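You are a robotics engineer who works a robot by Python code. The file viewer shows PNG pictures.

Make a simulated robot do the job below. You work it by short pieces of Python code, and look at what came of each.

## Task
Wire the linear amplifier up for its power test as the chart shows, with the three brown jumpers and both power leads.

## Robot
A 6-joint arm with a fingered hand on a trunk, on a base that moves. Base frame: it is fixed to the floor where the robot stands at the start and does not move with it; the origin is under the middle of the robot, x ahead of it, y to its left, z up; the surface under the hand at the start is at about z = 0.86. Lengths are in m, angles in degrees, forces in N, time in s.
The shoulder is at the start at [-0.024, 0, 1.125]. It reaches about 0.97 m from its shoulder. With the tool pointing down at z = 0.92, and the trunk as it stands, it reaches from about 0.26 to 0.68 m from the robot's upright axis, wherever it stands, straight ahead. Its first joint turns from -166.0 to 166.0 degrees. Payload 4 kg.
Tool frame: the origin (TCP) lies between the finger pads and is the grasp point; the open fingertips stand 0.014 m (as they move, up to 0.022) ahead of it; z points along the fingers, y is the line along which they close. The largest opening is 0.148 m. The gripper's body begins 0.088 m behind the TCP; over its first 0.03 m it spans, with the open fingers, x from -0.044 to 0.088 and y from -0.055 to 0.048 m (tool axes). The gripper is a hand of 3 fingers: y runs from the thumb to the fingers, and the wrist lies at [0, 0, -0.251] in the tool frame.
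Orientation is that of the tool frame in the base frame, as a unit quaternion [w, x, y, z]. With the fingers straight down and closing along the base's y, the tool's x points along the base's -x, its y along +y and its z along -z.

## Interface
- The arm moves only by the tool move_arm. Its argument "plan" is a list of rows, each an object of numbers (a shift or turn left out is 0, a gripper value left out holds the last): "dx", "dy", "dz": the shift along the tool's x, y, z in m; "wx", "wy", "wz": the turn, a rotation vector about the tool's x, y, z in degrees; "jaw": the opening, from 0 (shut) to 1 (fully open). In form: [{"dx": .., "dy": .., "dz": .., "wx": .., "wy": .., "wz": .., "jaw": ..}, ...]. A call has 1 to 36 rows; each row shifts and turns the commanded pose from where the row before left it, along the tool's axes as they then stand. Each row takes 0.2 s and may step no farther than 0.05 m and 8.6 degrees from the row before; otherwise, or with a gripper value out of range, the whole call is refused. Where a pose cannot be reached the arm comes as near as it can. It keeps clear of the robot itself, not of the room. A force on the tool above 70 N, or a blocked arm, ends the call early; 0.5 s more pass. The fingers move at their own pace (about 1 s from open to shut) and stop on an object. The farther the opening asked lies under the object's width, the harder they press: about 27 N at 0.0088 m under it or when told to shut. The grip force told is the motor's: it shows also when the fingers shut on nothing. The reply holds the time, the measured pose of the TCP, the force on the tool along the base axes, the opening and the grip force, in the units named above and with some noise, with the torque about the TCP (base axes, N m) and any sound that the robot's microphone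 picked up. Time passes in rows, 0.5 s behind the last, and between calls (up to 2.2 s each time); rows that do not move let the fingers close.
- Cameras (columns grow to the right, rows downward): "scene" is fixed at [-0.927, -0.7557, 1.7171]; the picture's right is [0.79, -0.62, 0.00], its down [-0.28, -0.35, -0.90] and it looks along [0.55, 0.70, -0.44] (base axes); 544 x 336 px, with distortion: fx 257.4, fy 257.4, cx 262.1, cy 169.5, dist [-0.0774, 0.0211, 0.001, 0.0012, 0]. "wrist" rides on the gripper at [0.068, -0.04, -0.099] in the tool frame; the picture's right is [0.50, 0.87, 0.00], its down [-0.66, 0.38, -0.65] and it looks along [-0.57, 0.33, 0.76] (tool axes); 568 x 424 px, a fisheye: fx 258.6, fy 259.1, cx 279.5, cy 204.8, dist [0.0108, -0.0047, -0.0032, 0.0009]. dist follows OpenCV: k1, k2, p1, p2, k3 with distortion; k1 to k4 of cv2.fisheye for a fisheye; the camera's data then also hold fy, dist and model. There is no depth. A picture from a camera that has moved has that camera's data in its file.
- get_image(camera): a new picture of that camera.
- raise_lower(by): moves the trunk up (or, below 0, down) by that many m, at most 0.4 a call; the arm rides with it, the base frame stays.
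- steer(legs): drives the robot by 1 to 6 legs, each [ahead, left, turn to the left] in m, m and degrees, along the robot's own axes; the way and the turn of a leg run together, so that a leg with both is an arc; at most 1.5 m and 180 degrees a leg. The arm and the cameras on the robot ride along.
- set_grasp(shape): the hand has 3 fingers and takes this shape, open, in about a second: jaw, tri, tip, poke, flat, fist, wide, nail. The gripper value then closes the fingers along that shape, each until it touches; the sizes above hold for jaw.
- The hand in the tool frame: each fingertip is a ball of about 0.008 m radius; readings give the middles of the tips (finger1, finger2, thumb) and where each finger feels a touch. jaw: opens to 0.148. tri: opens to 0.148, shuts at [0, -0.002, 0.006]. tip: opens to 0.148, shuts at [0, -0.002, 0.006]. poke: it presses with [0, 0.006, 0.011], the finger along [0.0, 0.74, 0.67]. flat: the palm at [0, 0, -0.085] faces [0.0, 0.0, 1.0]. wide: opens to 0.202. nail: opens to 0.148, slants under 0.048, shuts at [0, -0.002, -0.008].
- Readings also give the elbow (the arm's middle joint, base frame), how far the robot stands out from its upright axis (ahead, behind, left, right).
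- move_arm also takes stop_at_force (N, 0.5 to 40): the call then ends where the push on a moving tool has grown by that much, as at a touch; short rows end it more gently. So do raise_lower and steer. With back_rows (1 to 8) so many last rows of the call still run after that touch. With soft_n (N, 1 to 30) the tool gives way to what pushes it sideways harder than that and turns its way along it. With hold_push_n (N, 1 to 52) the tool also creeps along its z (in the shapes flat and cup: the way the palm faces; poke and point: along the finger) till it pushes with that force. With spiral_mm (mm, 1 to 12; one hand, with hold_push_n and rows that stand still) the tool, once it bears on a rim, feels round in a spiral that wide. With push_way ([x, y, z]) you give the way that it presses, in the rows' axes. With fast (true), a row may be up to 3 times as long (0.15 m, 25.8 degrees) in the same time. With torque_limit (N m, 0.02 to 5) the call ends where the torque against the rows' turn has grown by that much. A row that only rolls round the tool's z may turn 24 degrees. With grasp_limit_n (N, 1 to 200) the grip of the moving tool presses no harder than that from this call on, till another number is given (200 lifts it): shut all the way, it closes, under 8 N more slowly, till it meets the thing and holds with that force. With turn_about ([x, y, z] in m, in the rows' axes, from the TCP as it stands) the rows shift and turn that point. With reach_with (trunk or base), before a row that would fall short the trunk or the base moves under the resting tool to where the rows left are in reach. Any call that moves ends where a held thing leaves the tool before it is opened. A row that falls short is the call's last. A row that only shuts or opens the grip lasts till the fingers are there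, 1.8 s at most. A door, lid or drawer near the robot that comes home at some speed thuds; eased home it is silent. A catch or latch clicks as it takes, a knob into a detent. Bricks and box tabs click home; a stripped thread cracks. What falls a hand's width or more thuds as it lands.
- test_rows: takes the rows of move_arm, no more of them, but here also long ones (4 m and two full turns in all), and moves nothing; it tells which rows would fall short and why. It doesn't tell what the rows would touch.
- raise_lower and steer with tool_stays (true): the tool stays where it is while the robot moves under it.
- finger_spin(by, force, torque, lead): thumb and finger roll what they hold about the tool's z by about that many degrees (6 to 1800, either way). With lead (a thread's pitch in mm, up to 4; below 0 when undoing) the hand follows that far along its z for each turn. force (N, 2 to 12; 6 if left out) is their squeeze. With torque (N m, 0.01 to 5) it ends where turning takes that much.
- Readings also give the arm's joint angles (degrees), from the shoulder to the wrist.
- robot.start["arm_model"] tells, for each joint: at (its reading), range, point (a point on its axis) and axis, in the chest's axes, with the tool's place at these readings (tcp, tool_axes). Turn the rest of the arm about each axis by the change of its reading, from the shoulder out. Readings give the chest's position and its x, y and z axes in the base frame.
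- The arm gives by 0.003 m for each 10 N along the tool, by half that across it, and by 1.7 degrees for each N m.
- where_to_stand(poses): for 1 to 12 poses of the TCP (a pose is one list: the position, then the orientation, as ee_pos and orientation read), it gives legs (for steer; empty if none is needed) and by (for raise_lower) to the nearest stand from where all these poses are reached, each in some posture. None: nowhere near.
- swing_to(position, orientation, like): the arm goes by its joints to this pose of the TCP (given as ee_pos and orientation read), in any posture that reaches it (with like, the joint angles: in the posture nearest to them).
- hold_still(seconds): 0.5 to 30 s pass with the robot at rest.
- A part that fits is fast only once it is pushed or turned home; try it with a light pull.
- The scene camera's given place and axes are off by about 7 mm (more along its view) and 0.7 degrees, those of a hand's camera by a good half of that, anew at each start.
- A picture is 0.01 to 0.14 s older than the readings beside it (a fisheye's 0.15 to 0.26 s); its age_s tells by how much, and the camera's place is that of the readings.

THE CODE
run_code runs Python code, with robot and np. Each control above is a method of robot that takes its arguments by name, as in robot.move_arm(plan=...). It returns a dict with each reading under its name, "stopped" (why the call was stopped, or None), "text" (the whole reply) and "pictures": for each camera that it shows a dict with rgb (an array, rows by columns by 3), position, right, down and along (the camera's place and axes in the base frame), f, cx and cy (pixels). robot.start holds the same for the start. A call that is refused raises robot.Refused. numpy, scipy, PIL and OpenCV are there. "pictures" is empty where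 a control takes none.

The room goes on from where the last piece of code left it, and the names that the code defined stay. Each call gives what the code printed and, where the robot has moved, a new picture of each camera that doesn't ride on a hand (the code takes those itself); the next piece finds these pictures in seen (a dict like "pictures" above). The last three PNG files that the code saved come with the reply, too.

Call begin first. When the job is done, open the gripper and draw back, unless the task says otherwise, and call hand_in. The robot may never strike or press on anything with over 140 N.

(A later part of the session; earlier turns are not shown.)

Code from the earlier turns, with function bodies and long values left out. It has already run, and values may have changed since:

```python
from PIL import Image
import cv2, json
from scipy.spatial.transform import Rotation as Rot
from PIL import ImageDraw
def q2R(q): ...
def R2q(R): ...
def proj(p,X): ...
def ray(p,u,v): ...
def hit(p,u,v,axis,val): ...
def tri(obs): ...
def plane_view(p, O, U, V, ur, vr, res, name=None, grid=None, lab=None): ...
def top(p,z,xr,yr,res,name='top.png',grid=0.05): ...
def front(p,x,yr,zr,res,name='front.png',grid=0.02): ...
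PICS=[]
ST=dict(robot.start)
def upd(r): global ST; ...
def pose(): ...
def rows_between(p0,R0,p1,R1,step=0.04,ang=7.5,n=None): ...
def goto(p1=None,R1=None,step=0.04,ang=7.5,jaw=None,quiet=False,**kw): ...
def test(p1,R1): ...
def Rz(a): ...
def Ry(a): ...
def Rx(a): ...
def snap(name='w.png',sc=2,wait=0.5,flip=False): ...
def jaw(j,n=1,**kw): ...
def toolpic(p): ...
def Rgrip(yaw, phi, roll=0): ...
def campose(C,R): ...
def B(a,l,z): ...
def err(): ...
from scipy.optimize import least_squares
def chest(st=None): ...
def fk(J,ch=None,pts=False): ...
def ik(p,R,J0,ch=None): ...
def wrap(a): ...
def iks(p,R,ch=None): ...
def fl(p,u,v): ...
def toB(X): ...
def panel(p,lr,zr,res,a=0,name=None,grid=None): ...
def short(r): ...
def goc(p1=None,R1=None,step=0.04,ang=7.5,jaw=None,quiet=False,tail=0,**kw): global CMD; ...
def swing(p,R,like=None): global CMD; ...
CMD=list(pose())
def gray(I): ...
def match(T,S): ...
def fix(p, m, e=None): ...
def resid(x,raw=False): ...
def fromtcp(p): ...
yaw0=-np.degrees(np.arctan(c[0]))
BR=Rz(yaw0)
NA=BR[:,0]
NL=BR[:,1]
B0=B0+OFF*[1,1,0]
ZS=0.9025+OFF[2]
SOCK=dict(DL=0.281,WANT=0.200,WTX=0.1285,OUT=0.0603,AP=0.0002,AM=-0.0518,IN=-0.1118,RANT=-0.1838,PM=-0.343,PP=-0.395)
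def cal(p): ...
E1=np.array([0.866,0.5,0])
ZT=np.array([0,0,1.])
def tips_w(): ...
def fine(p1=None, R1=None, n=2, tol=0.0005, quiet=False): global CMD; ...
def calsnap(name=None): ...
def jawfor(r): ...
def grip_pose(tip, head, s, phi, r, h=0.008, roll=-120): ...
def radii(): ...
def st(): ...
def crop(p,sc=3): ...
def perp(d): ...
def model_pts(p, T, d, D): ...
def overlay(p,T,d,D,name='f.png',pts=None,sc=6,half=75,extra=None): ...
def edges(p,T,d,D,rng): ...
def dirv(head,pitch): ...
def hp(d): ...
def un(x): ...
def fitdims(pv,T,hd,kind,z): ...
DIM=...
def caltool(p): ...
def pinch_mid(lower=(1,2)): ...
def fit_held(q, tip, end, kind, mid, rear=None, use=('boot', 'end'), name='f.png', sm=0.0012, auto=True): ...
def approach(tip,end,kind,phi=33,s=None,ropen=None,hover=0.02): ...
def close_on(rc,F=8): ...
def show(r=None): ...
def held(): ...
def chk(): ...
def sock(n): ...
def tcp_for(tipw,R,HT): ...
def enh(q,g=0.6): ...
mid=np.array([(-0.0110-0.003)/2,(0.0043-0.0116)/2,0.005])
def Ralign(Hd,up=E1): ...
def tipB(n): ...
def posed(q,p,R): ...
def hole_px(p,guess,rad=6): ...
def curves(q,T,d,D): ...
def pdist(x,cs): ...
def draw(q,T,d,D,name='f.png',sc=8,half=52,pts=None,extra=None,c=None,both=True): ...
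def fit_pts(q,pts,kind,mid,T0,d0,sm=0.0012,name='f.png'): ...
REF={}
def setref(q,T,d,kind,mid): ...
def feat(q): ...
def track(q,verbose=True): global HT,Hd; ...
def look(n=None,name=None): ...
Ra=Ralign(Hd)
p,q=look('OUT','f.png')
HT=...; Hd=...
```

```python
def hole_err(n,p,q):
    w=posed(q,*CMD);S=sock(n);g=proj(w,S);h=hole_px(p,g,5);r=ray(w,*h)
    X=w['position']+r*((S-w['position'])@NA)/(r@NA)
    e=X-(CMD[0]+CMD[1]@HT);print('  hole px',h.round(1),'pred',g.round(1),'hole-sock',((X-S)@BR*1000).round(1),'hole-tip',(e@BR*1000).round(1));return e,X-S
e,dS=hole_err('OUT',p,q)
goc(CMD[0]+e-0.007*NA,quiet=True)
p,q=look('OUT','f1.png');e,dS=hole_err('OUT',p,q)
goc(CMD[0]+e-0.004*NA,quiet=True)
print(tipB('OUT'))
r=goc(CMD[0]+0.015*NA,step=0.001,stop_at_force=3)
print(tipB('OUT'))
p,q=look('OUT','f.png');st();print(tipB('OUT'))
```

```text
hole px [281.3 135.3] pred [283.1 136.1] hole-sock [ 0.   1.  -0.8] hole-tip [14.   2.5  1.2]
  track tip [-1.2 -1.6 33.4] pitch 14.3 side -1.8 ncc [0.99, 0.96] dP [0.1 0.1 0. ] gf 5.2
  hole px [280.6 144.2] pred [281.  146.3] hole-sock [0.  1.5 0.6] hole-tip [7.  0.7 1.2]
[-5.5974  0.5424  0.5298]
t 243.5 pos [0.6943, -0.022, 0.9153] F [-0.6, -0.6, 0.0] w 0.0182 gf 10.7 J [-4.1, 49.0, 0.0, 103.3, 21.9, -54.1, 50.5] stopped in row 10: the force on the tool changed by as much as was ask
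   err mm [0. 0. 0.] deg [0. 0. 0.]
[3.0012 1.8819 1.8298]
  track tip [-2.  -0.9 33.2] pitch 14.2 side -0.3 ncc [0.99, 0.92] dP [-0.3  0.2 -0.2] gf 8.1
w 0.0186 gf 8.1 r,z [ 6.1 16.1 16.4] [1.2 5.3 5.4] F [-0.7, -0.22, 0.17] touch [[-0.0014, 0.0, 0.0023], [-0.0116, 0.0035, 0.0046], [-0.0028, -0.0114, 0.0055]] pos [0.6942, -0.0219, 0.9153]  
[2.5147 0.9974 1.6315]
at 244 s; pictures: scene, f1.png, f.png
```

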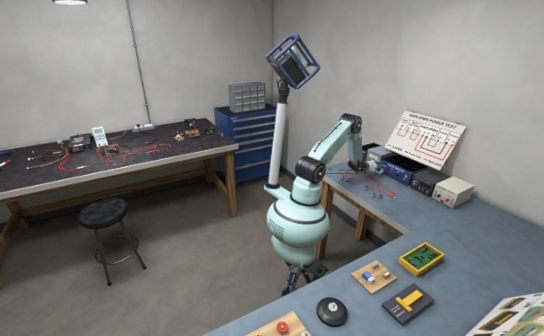

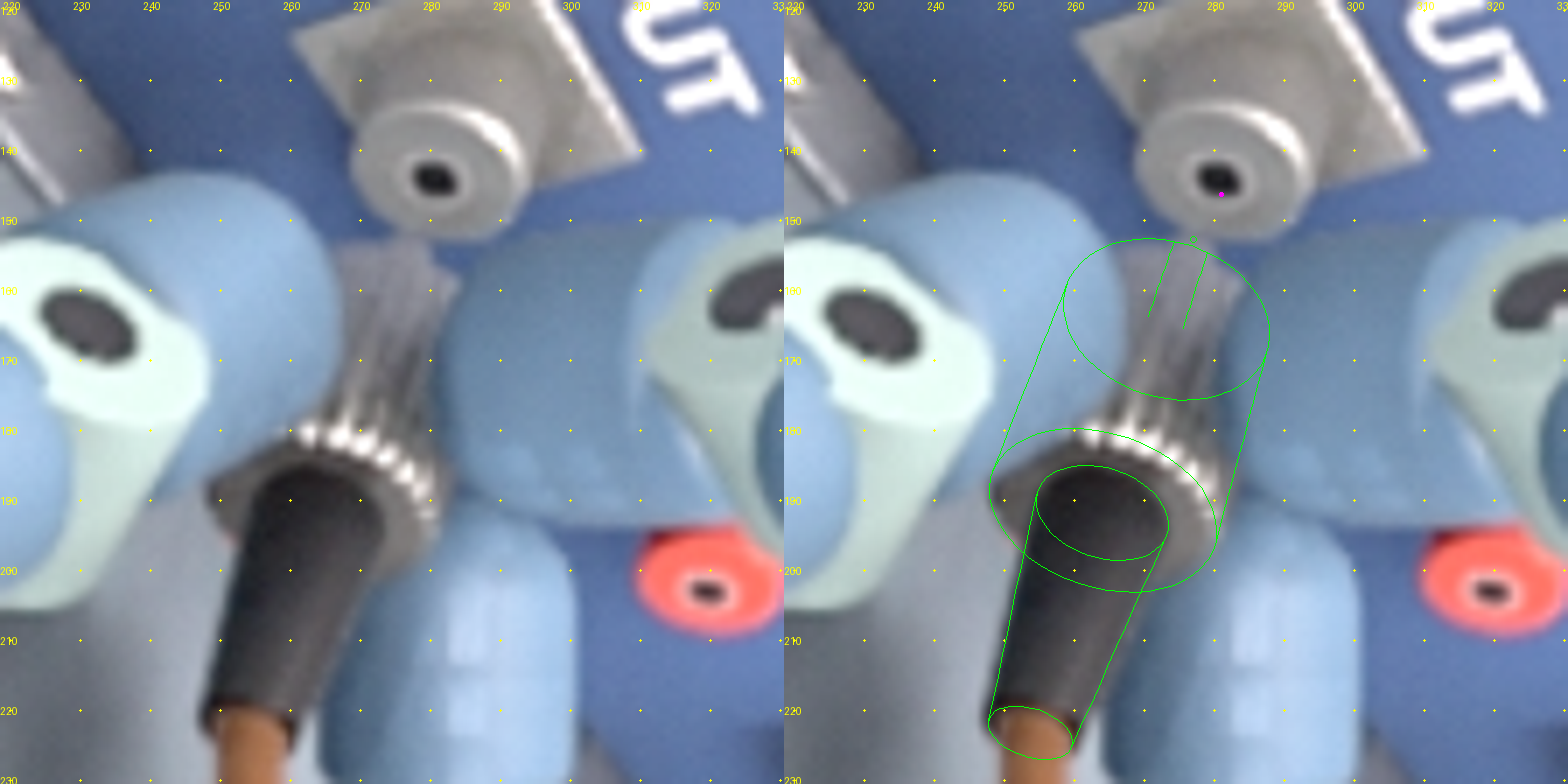

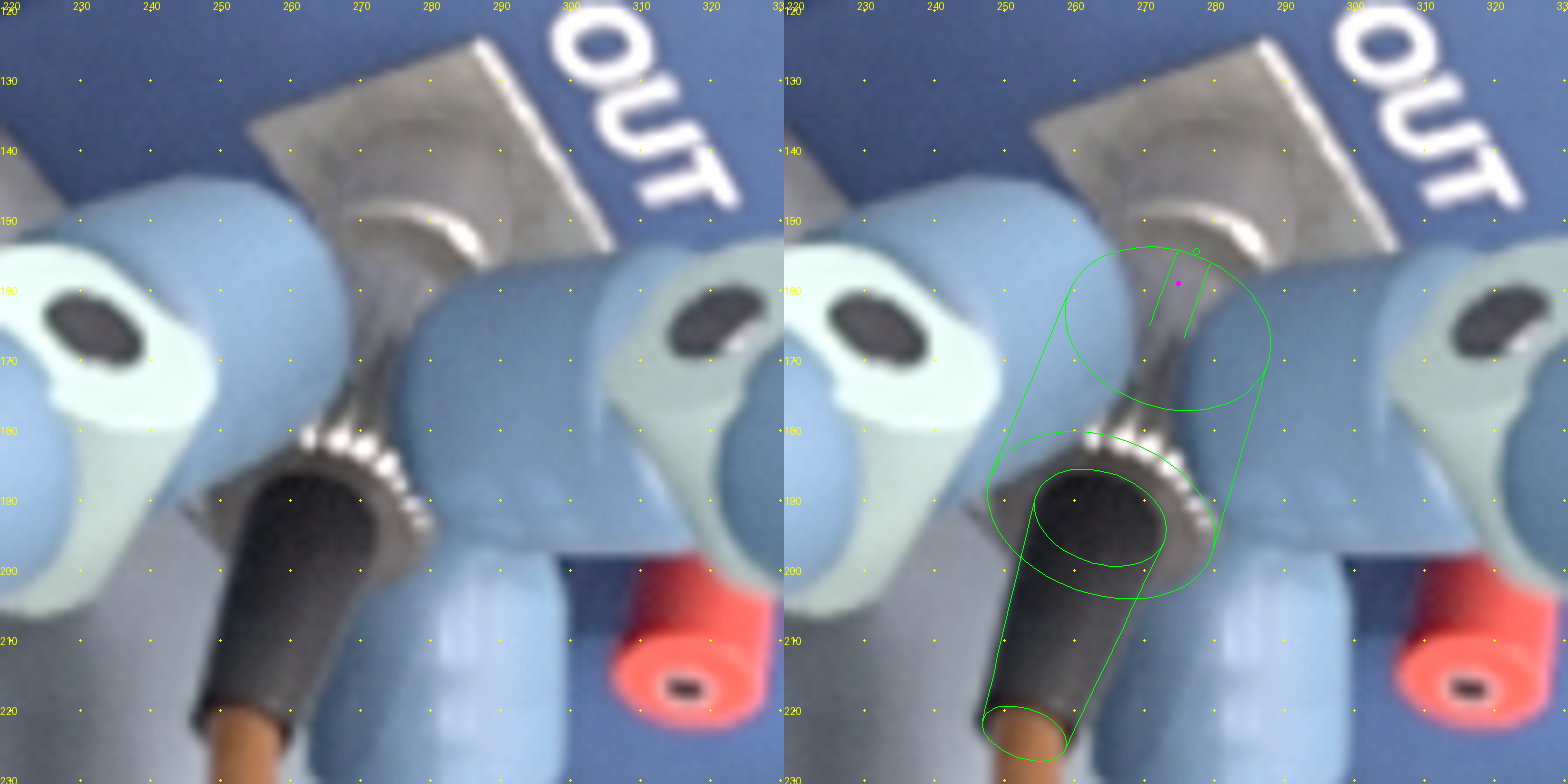

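```python
def FB(): return (np.array(ST.get('mean force',ST['contact_force']))@BR).round(1)
for i in range(6):
    r=goc(CMD[0]+0.002*NA,step=0.001,tail=2,quiet=True)
    print('tip',tipB('OUT').round(1),'F',FB(),'gf',ST['grip_force'],[ (k,ST[k]) for k in ST if 'sound' in k or 'hear' in k])
    if FB()[0]<-7: break
p,q=look('OUT','f.png');st();print(tipB('OUT'))
```

```text
tip [3.6 1.  0.2] F [-4.  -0.6  0.1] gf 12.7 []
tip [ 5.8 -0.3  0.5] F [-5.1  0.   0.4] gf 12.4 []
tip [ 6.1 -0.5  0.8] F [-7.   0.6  0.6] gf 12.0 []
tip [ 6.6 -0.2  1. ] F [-9.8 -0.1  0.7] gf 12.0 []
  track tip [-0.9 -2.2 32.3] pitch 16.4 side -4.2 ncc [0.99, 0.94] dP [-1.1 -0.  -0.7] gf 12.2
w 0.0182 gf 12.2 r,z [ 4.5 16.1 14.9] [1.7 5.3 4.7] F [-10.37, 1.89, 0.87] touch [[-0.0003, -0.0018, 0.0023], [-0.0118, 0.0047, 0.0051], [-0.0031, -0.0109, 0.0047]] pos [0.6981, -0.0238, 0.9148]  
[5.9925 1.532  1.4872]
at 249 s; pictures: scene, f.png
```

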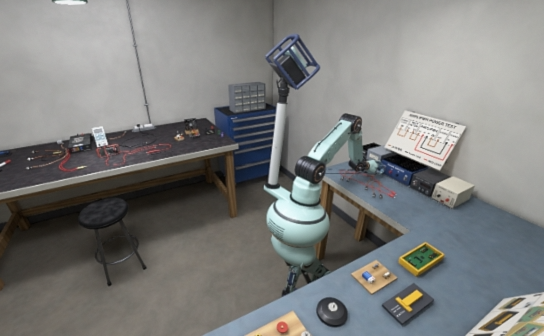

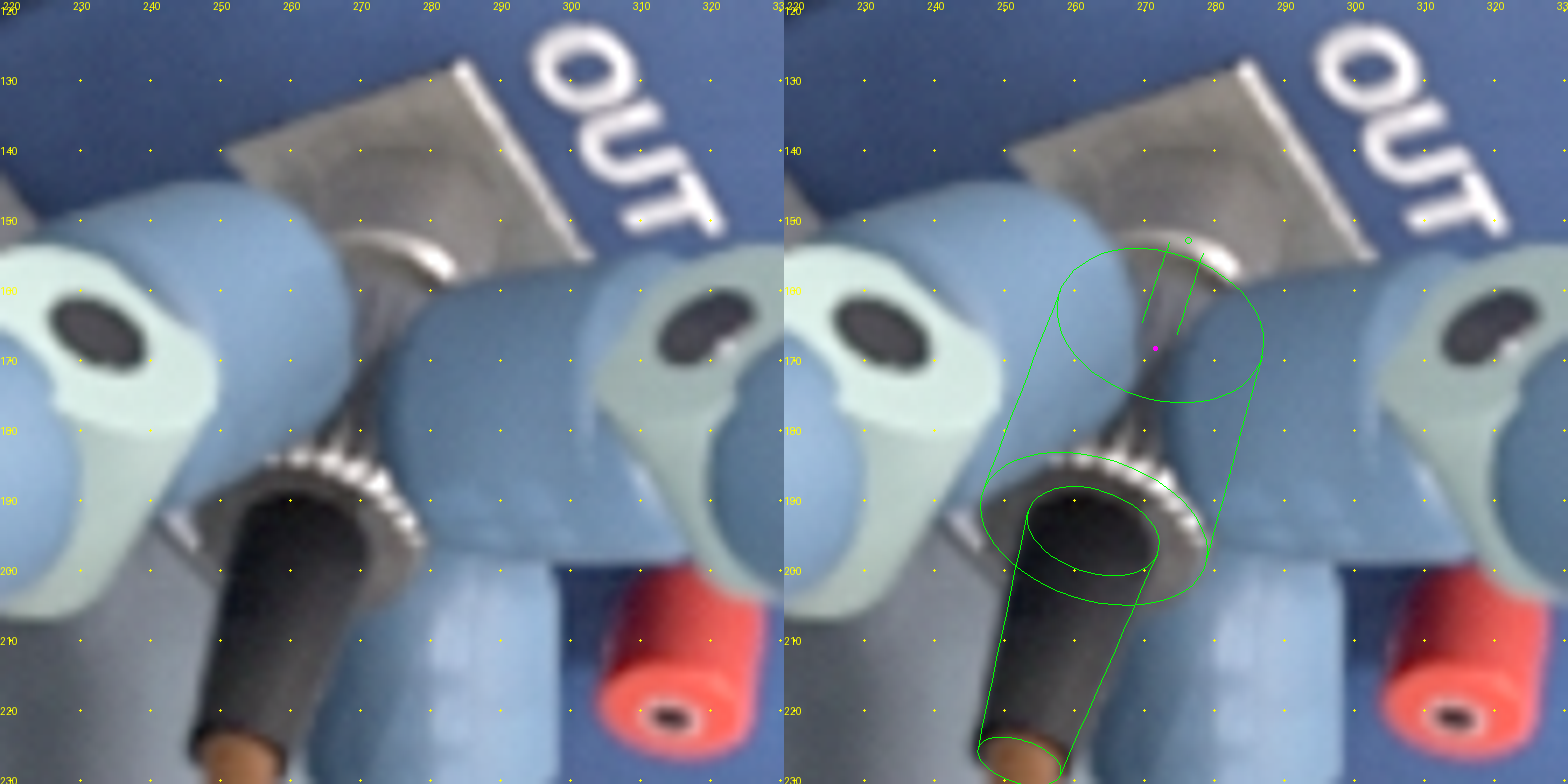

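```python
for i in range(4):
    r=goc(CMD[0]+0.0015*NA,step=0.001,tail=2,quiet=True)
    print('tip',tipB('OUT').round(1),'F',FB(),'gf',ST['grip_force'],[l for l in ST['text'].split('\n') if 'sound' in l or 'hear' in l or 'click' in l])
    if FB()[0]<-14: break
p,q=look('OUT','f.png');st();print(tipB('OUT'))
```

```text
tip [6.7 1.8 1.1] F [-10.6  -0.6   1.2] gf 12.2 []
tip [6.6 1.2 1.5] F [-11.4  -0.3   0.6] gf 11.9 []
tip [8.8 2.7 0.3] F [-11.   -0.6   1.2] gf 12.3 []
tip [14.9  1.8  3.4] F [-3.1  0.2  3.8] gf 0.1 []
Traceback (most recent call last):
  File "code48", line 6, in <module>
    p,q=look('OUT','f.png');st();print(tipB('OUT'))
        ~~~~^^^^^^^^^^^^^^^
  File "code44", line 24, in look
    p=snap(None);q=caltool(p);track(q)
                              ~~~~~^^^
  File "code44", line 21, in track
    s=least_squares(f,np.r_[P0,Hd[0]/Hd[2],Hd[1]/Hd[2]],x_scale=[1e-3]*3+[0.02]*2);HT,Hd=unp(s.x)
  File "code44", line 20, in f
    T,d=unp(x);return np.r_[np.concatenate([(proj(q,T-s_*d)-uv)/(0.4 if s_>s2+0.005 else 0.7) for s_,uv,c in ob]),(x[:3]-P0)/0.0006]
                            ~~~~~~~~~~~~~~^^^^^^^^^^^^^^^^^^^^^^^^^^^^^^^^^^^^^^^^^^^^^^^^^^^^^^^^^^^^^^^^^^^^^^^
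ValueError: need at least one array to concatenate
at 254 s; pictures: scene
```

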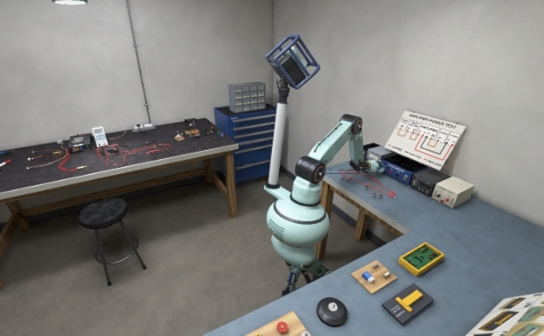

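```python
st();p=snap('w.png')
```

```text
w 0.007 gf 5.4 r,z [ 7.7  8.6 16.4] [6.7 6.9 5.7] F [-1.89, -0.5, 3.56] touch [None, [-0.006, 0.0019, 0.0084], [-0.0052, -0.0119, 0.007]] pos [0.7066, -0.0258, 0.9159]
at 254 s; pictures: scene, w.png
```

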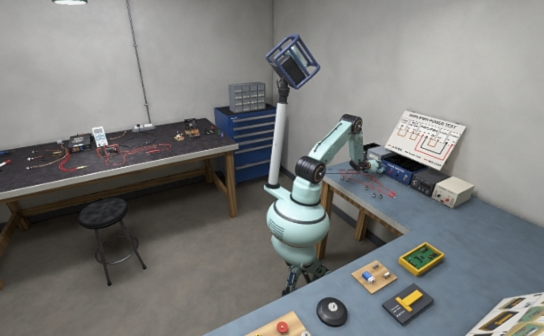

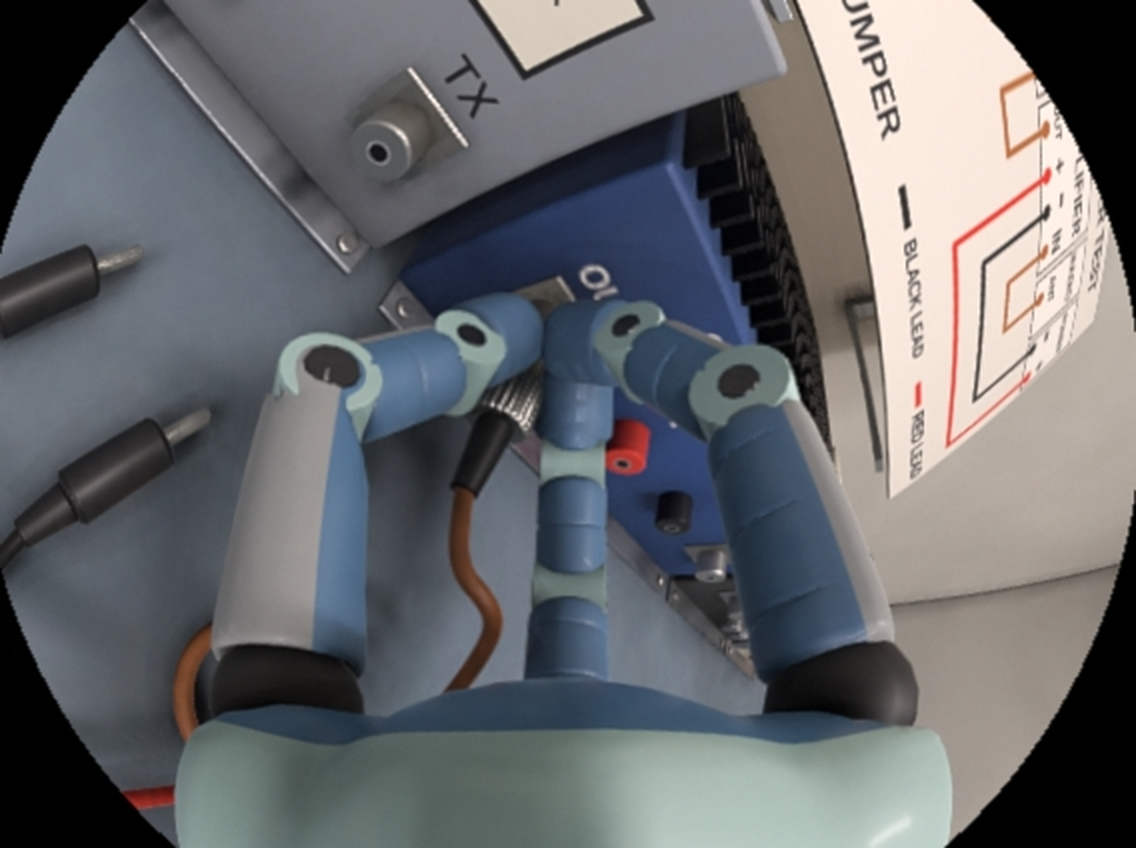

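```python
goc(CMD[0]+[0,0,0.003]-0.003*NA,jaw=jawfor(0.03),quiet=True,tail=2);st()
goc(CMD[0]+[0,0,0.03]-0.02*NA,Rgrip(yaw0,35,-120),quiet=True,step=0.01)
jaw(0.8,2)
p=calsnap('w.png')
def plugview(p,n,name=None):
    l=SOCK[n];return plane_view(p,B0+[0,0,ZS],NL,NA,(l+0.035,l-0.035),(0.01,-0.08),0.00015,name,0.01)
plugview(p,'OUT','f.png')
```

```text
w 0.0432 gf 0.1 r,z [30.  30.  30.2] [6.3 6.3 5.7] F [0.04, -0.25, 0.18] touch None pos [0.7044, -0.0245, 0.9156]
at 258 s; pictures: scene, w.png, f.png
```

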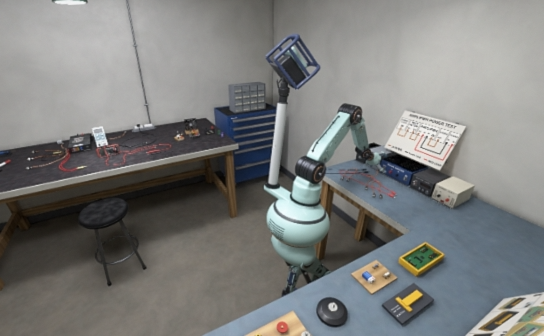

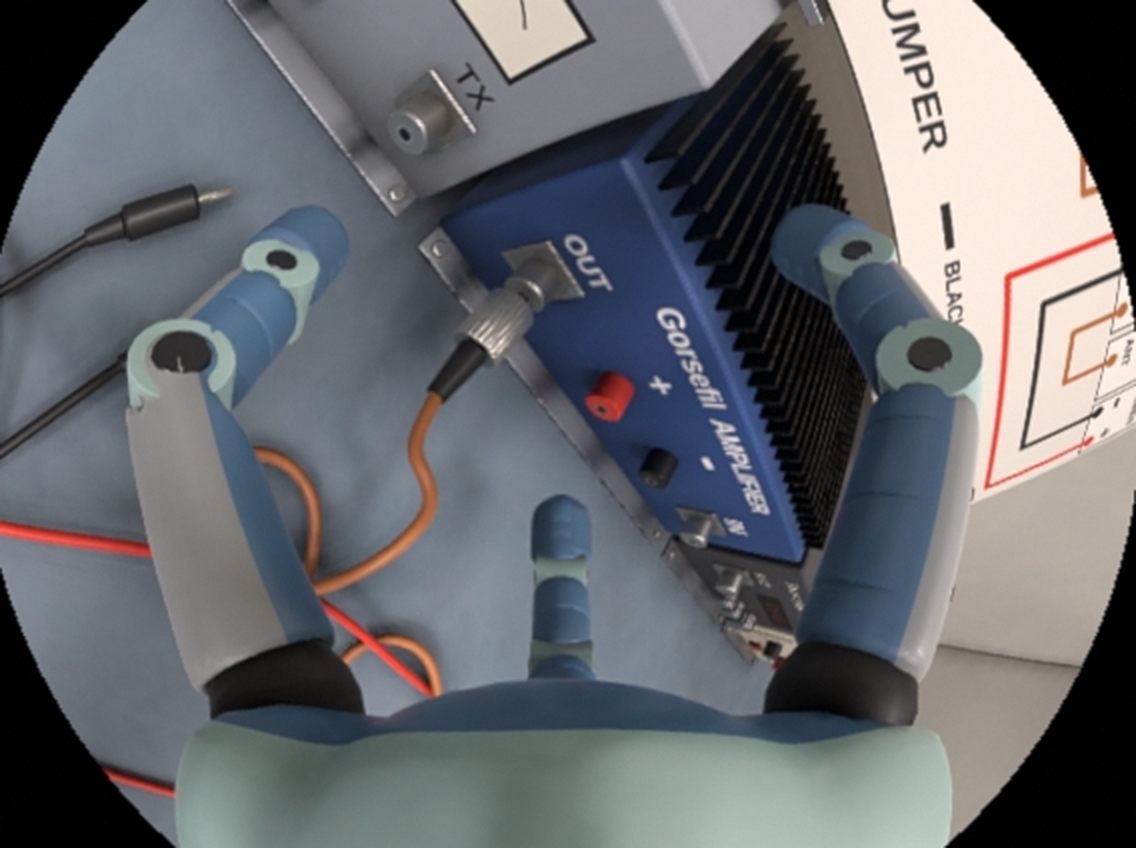

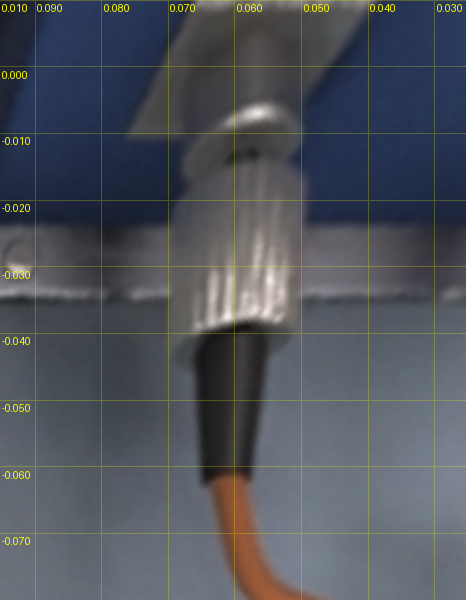

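```python
def sounds(): return [l for l in ST['text'].split('\n') if any(w in l.lower() for w in('sound','hear','click','thud','microph'))]
def tripod(n,a,phi=16,ropen=0.025):
    R=Rgrip(yaw0,phi,-120);P=B(a,SOCK[n],ZS+0.0003)-R@(0.0055*ZT)
    goc(P+[0,0,0.028],R,jaw=jawfor(ropen),quiet=True,step=0.015,tail=2)
    goc(P,R,quiet=True,step=0.004,stop_at_force=4)
    es=[]
    upd(robot.hold_still(seconds=0.5));err();return P,R
P,R=tripod('OUT',-0.034)
ims=[crop(snap(None))];st()
jaw(0.0,4,grasp_limit_n=200);st();print(FB())
ims.append(crop(snap(None)));st()
Image.fromarray(np.hstack(ims)).save('f.png')
```

```text
err mm [ 1.7 -1.5  0.7] deg [ 0.17 -0.23 -0.04]
w 0.0344 gf 0.1 r,z [25.1 24.1 25.6] [6.1 6.5 6.8] F [-0.04, -0.16, 0.24] touch None pos [0.6983, -0.0273, 0.9044]  
w 0.0141 gf 27.2 r,z [15.8 12.7 13.1] [4.6 6.2 4.2] F [0.5, 0.44, 0.41] touch [[0.0094, 0.0065, 0.0051], [-0.0064, 0.0046, 0.0033], [0.001, -0.0092, 0.005]] pos [0.6991, -0.0269, 0.9047]  
[0.4 0.5 0.4]
w 0.0142 gf 27.2 r,z [15.8 11.4 13.1] [4.6 5.2 4.2] F [2.23, 0.92, 1.33] touch [[0.0092, 0.0063, 0.006], [-0.0057, 0.0038, 0.0043], [0.001, -0.0088, 0.0047]] pos [0.6991, -0.027, 0.9046]
at 265 s; pictures: scene, f.png
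```

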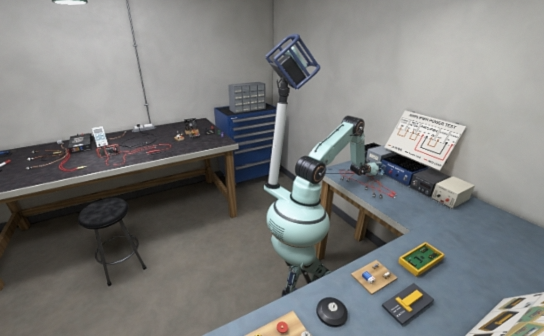

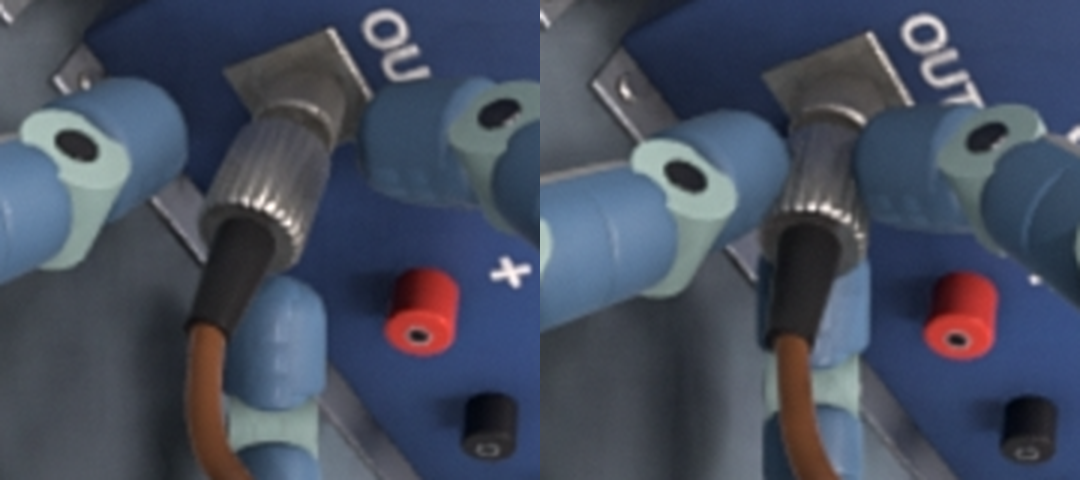

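```python
q=caltool(PICS[-1])
draw(enh(q),np.array([0,0,0.03]),np.array([0,0,1.]),DIM['coax'],'f.png',c=(275,185))
```

```text
at 265 s; pictures: f.png
```

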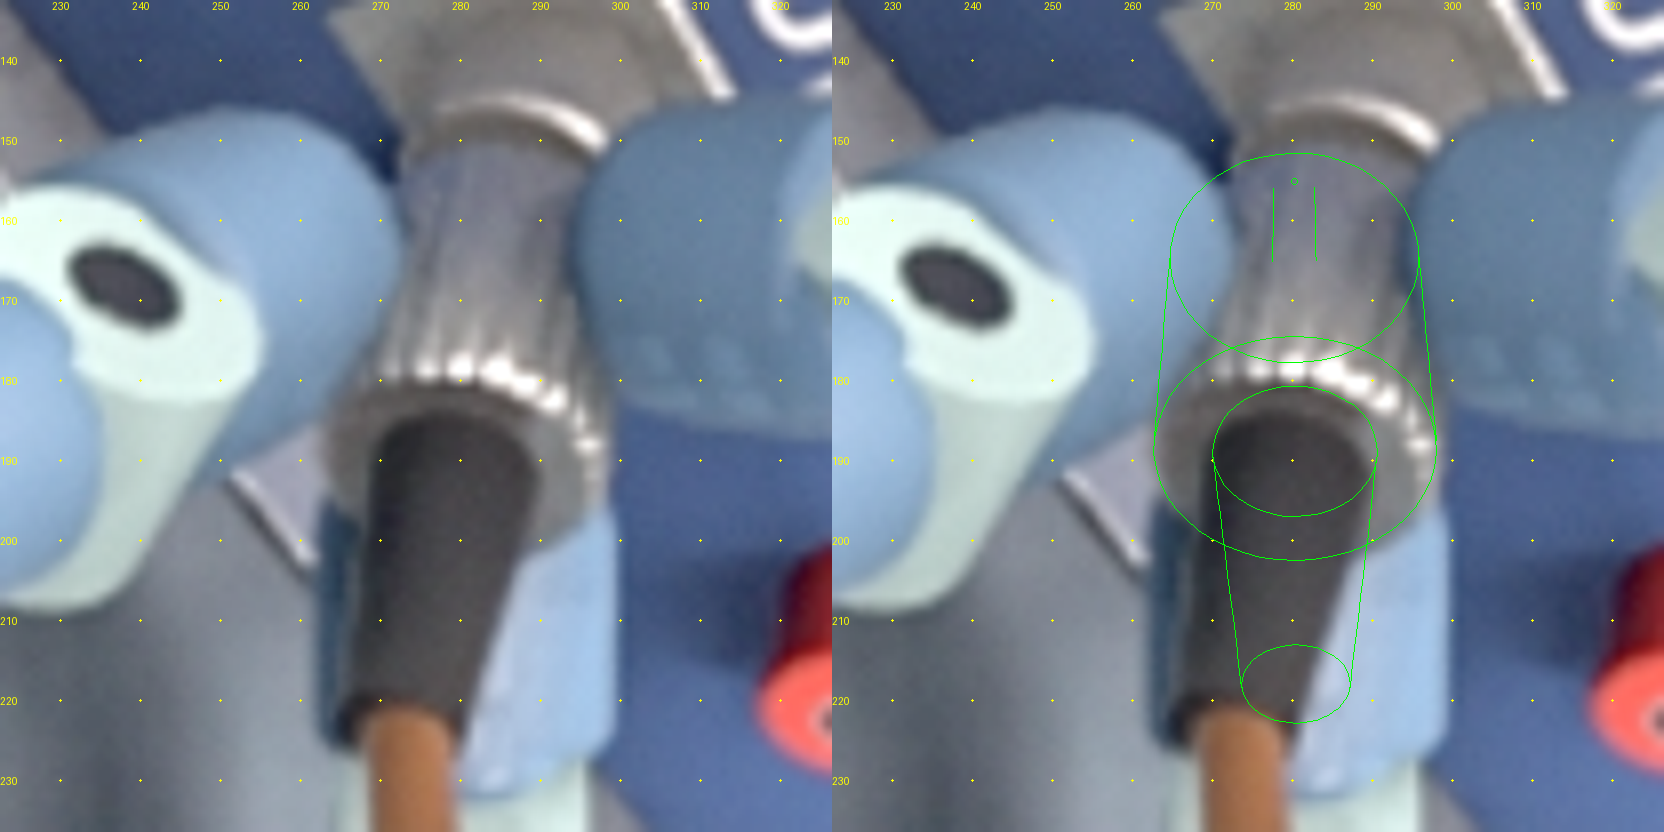

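```python
HT,Hd=fit_pts(q,dict(endc=[(272.7,225)],boot=[(268.8,193),(265.8,218),(289.8,195),(281.7,219)],rear=[(263,190),(280,178.5),(297.5,191),(291,201),(266.5,197)],front=[(283,150.3),(292,153)]),'coax',np.array([0.0015,0.0005,0.005]),np.array([0.003,0,0.03]),np.array([0.1,0,1.]))
setref(q,HT,Hd,'coax',np.array([0.0015,0.0005,0.005]))
print(tipB('OUT'),(CMD[1]@Hd)@BR)
```

```text
tip [ 5.9  2.2 28. ] d [0.197 0.067 0.978] rel pitch 11.8 side -2.3 pinch s=23.5 off [ 0.2 -0.1 -0. ] res [-0.2 -0.3  0.7  1.1 -0.4 -0.3  0.7 -0.1 -0.3  1.   0.3 -0.1  1.6  0.2 -0.1 -0. ]
[5.926  0.2565 1.118 ] [ 0.9965  0.04   -0.0733]
at 265 s; pictures: f.png
```

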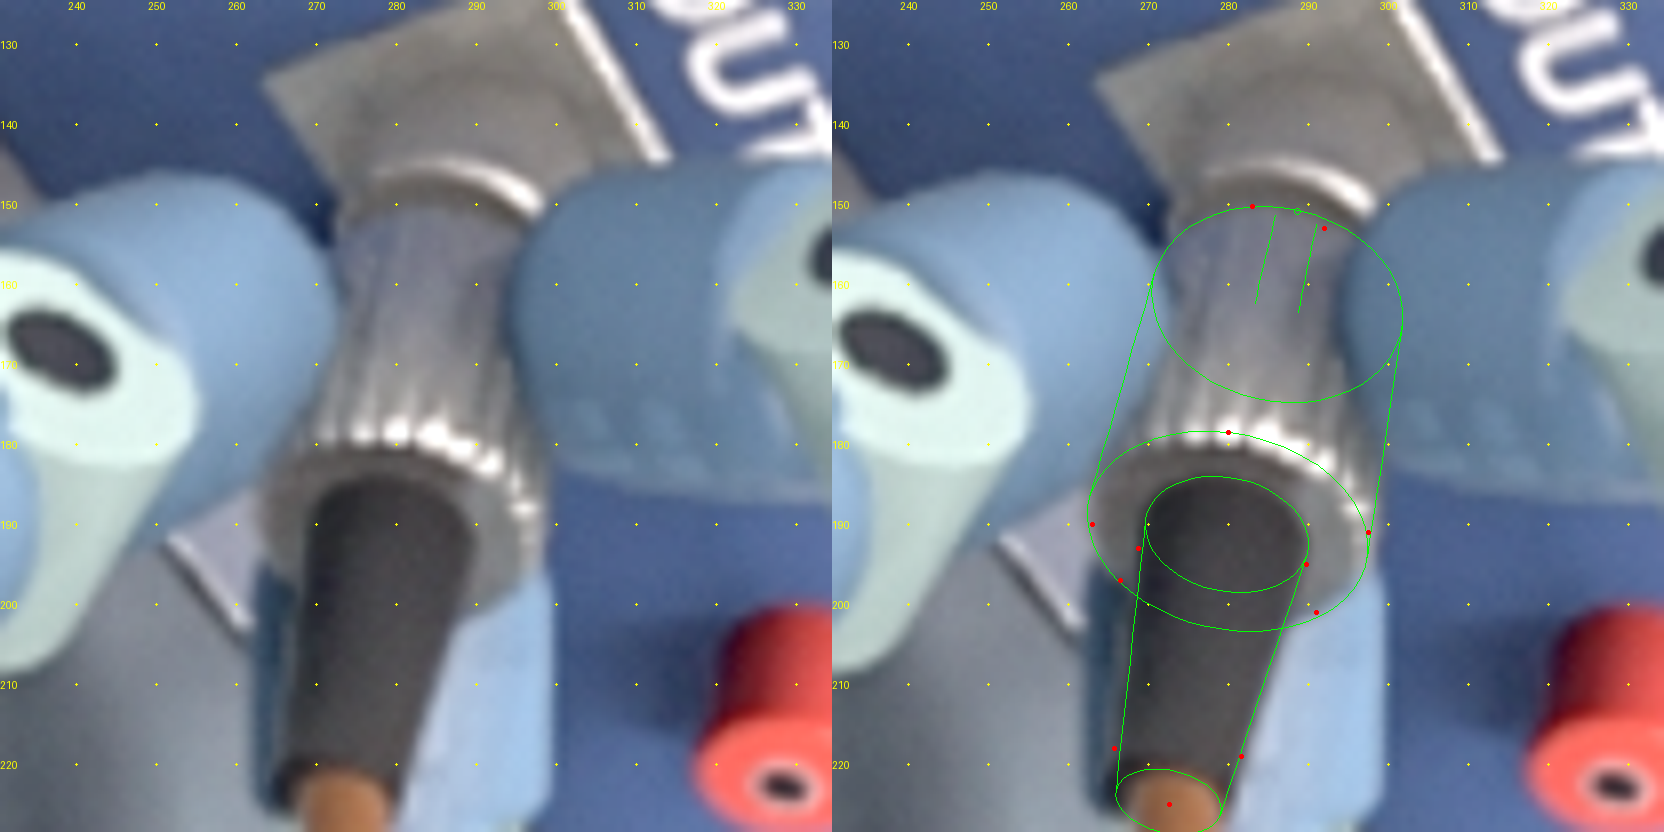

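```python
def rot_about(X,dR):
    goc(X+dR@(CMD[0]-X),dR@CMD[1],quiet=True,ang=2)
rot_about(sock('OUT'),Rot.from_rotvec(-np.radians(3)*NL).as_matrix())
def push(n,steps,dl=0.001,fmax=22):
    for i in range(steps):
        r=goc(CMD[0]+dl*NA,step=0.002,tail=2,quiet=True)
        print('cmd %.1f'%((toB(CMD[0]+CMD[1]@HT)-toB(sock(n)))[0]*1000),'tip',tipB(n).round(1),'F',FB(),'gf',ST['grip_force'],sounds())
        if abs(FB()[0])>fmax or not held(): break
push('OUT',14,fmax=20)
p,q=look('OUT','f.png');st();print(tipB('OUT'))
```

```text
cmd 4.3 tip [ 6.4 -0.6  0. ] F [ 3.  -1.2  2.6] gf 27.2 []
cmd 5.3 tip [ 6.4 -0.6  0.1] F [ 0.8 -0.4  1.5] gf 19.0 []
cmd 6.3 tip [ 6.7 -0.9  0.1] F [-1.2  0.5  2.6] gf 26.9 []
cmd 7.3 tip [ 6.8 -1.1  0. ] F [-3.1  1.7  2.7] gf 27.5 []
cmd 8.3 tip [ 5.5 -0.3 -0.2] F [-5.8  1.5  2. ] gf 26.7 []
cmd 9.3 tip [ 5.9  0.1 -0.3] F [-6.9  0.9  2.8] gf 26.9 []
cmd 10.3 tip [ 5.9  0.1 -0.4] F [-7.4  0.5  3.1] gf 26.8 []
cmd 11.3 tip [7.2 0.8 0.7] F [-8.3  0.7  3.5] gf 27.1 []
cmd 12.3 tip [ 6.9 -0.   0.2] F [-10.    0.6   3. ] gf 26.6 []
cmd 13.3 tip [ 7.3 -0.   0.2] F [-11.3   1.    3.1] gf 27.0 []
cmd 14.3 tip [ 9.1 -0.6  1. ] F [-13.4   0.6   2.7] gf 26.5 []
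cmd 15.3 tip [11.8  0.7 -0.8] F [-10.2   1.4   2.8] gf 26.6 ['heard: snap']
cmd 16.3 tip [12.7  1.  -0. ] F [-10.4   1.7   3. ] gf 26.8 []
cmd 17.3 tip [12.3  0.8 -1.3] F [-10.4   1.5   3.5] gf 26.8 []
  track tip [ 6.8  2.4 27.5] pitch 14.6 side -3.7 ncc [0.99, 0.91] dP [-0.4  0.2 -0.3] gf 27.0
w 0.0152 gf 27.0 r,z [15.9 11.9 13.1] [4.7 4.7 4.2] F [-9.95, 3.34, 3.79] touch [[0.0075, 0.0068, 0.0051], [-0.0068, 0.0032, 0.0041], [-0.0001, -0.0088, 0.0039]] pos [0.7054, -0.0278, 0.9007]  
[11.959   0.9983 -0.3853]
at 276 s; pictures: scene, f.png
```

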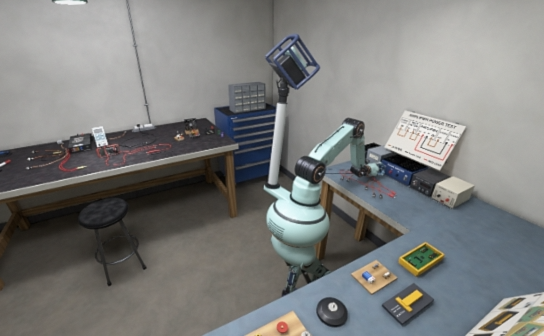

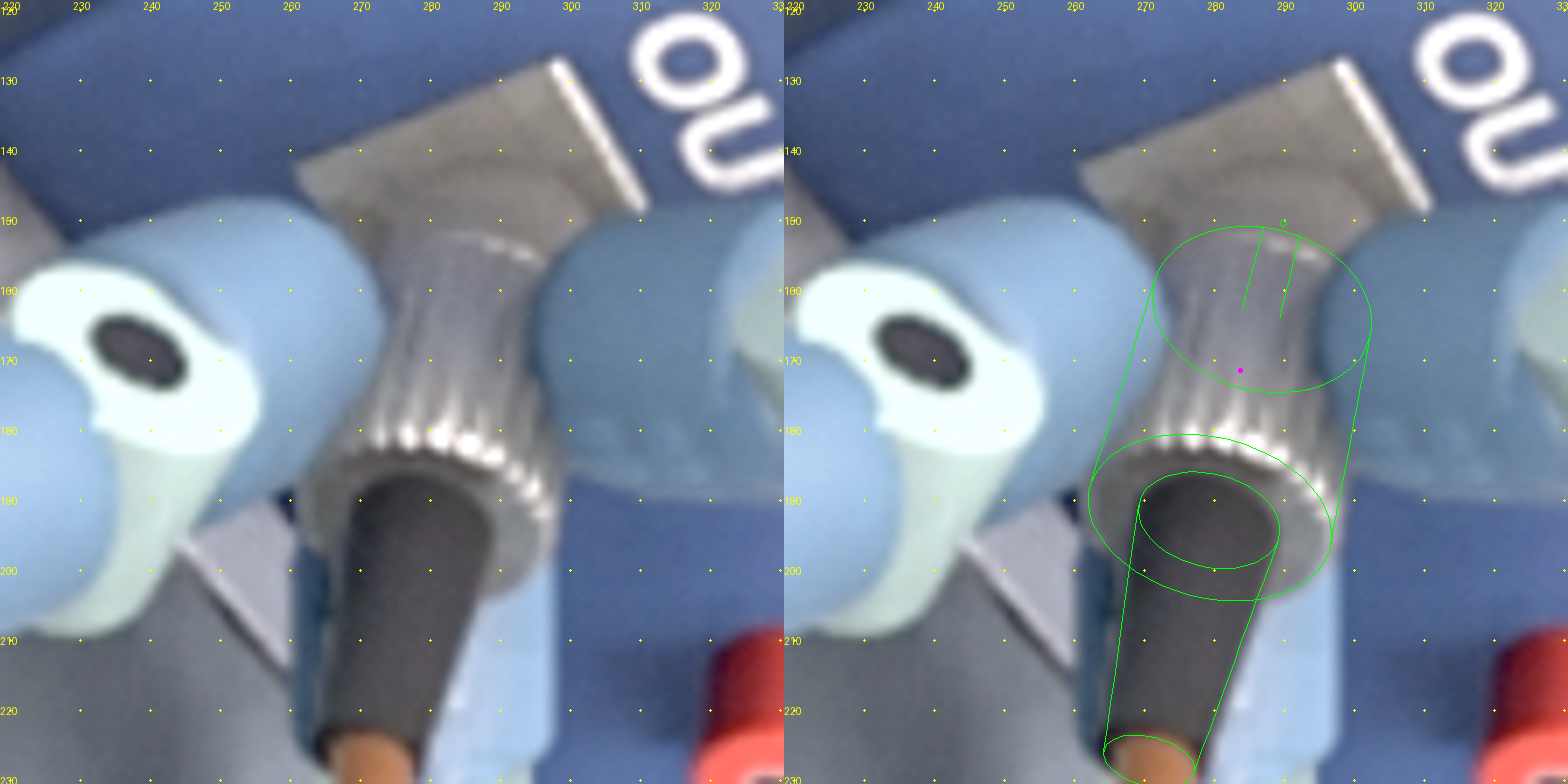

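```python
push('OUT',4,fmax=15)
print('pull')
for i in range(12):
    r=goc(CMD[0]-0.001*NA,step=0.002,tail=2,quiet=True);print(tipB('OUT').round(1),FB(),sounds())
    if FB()[0]>4: break
goc(CMD[0]+0.003*NA,step=0.002,tail=2,quiet=True);print(tipB('OUT').round(1),FB())
def release(n,ropen=0.026):
    jaw(jawfor(ropen),3);st()
    goc(CMD[0]+[0,0,0.03]-0.006*NA,quiet=True,step=0.006,stop_at_force=5)
    goc(CMD[0]+[0,0,0.012]-0.015*NA,Rgrip(yaw0,35,-120),quiet=True,step=0.01)
    jaw(0.8,2)
    p=calsnap('w.png');plugview(p,n,'f.png');return p
p=release('OUT')
```

```text
cmd 18.0 tip [12.2  1.  -0.5] F [-12.6   1.9   4. ] gf 27.1 []
cmd 19.0 tip [12.3  1.1 -0.5] F [-14.8   0.9   4.1] gf 27.2 []
cmd 20.0 tip [12.2 -0.2  0.1] F [-16.1   1.3   4.5] gf 27.6 []
pull
[12.  -0.1  0.1] [-15.    0.9   4.6] []
[12.  -0.   0.1] [-13.2  -0.3   4.3] []
[11.9 -0.1  0.2] [-11.9   0.9   2.5] []
[11.9 -0.3  0.3] [-9.1  1.9  1.6] []
[11.7 -0.2  0.3] [-7.2  1.5  1.1] []
[12.1  0.9  0.4] [-4.6  2.1  0.6] []
[12.1  0.9  0.4] [-4.1  2.3  1. ] []
[12.   1.   0.5] [-1.9  1.3  0.7] []
[12.7  0.8  0.9] [-0.6  0.5  0.4] []
[12.5  1.1  1. ] [ 2.2 -1.   0.4] []
[12.6  1.2  1.1] [3.5 0.8 0.5] []
[12.3  1.1  1.1] [7.4 0.  1.5] []
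[12.6  1.1  1.1] [1.6 1.3 2.3]
w 0.0371 gf 0.1 r,z [26.5 26.2 25.7] [4.4 4.7 6.1] F [0.46, 0.23, 0.98] touch None pos [0.7049, -0.03, 0.9023]
at 294 s; pictures: scene, w.png, f.png
```

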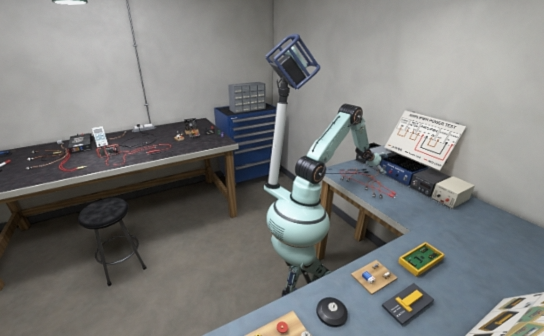

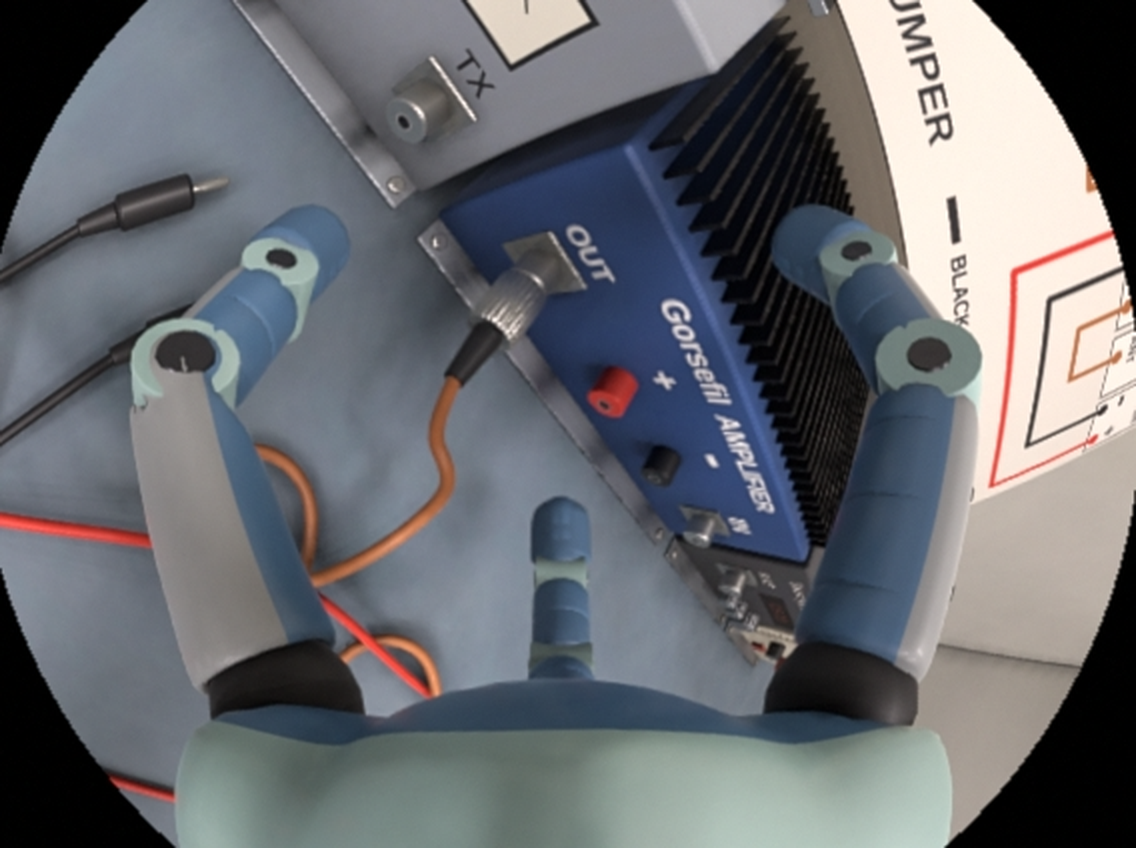

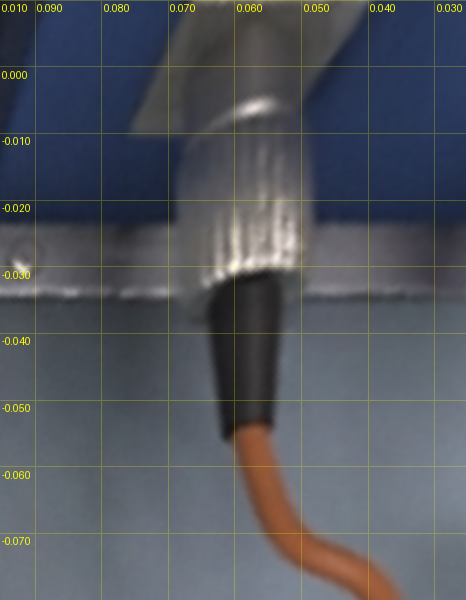

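```python
def best(p,R,sign=None):
    c=iks(p,R);c=[k for k in c if sign is None or np.sign(k[0][5])==sign];c.sort(key=lambda k:-k[1]);return c[0][0]
def overview(pp=(0.50,-0.06,1.10),R=None,name='top.png',xr=(0.30,0.80),yr=(-0.45,0.35)):
    R=Rgrip(-10,100,120) if R is None else R
    if CMD[0][2]<1.02: goc(CMD[0]+[0,0,0.03]-0.04*NA,quiet=True);goc([CMD[0][0],CMD[0][1],1.04],quiet=True)
    if ST['joint angles'][5]<10: swing(pp,R,best(pp,R,1))
    else: goc(pp,R,quiet=True)
    jaw(1.0,2)
    p=calsnap('w.png');top(p,0.865,xr,yr,0.0006,name,0.05);return p
p=overview()
```

```text
t 298.5 pos [0.5004, -0.0602, 1.0991] F [-1.0, 0.4, -0.1] w 0.1171 gf 0.2 J [7.1, 24.6, 0.0, 76.7, 1.2, 81.1, -57.4] 
   err mm [ 0.4 -0.2 -0.9] deg [-0.25 -0.02 -0.12]
at 300 s; pictures: scene, w.png, top.png
```

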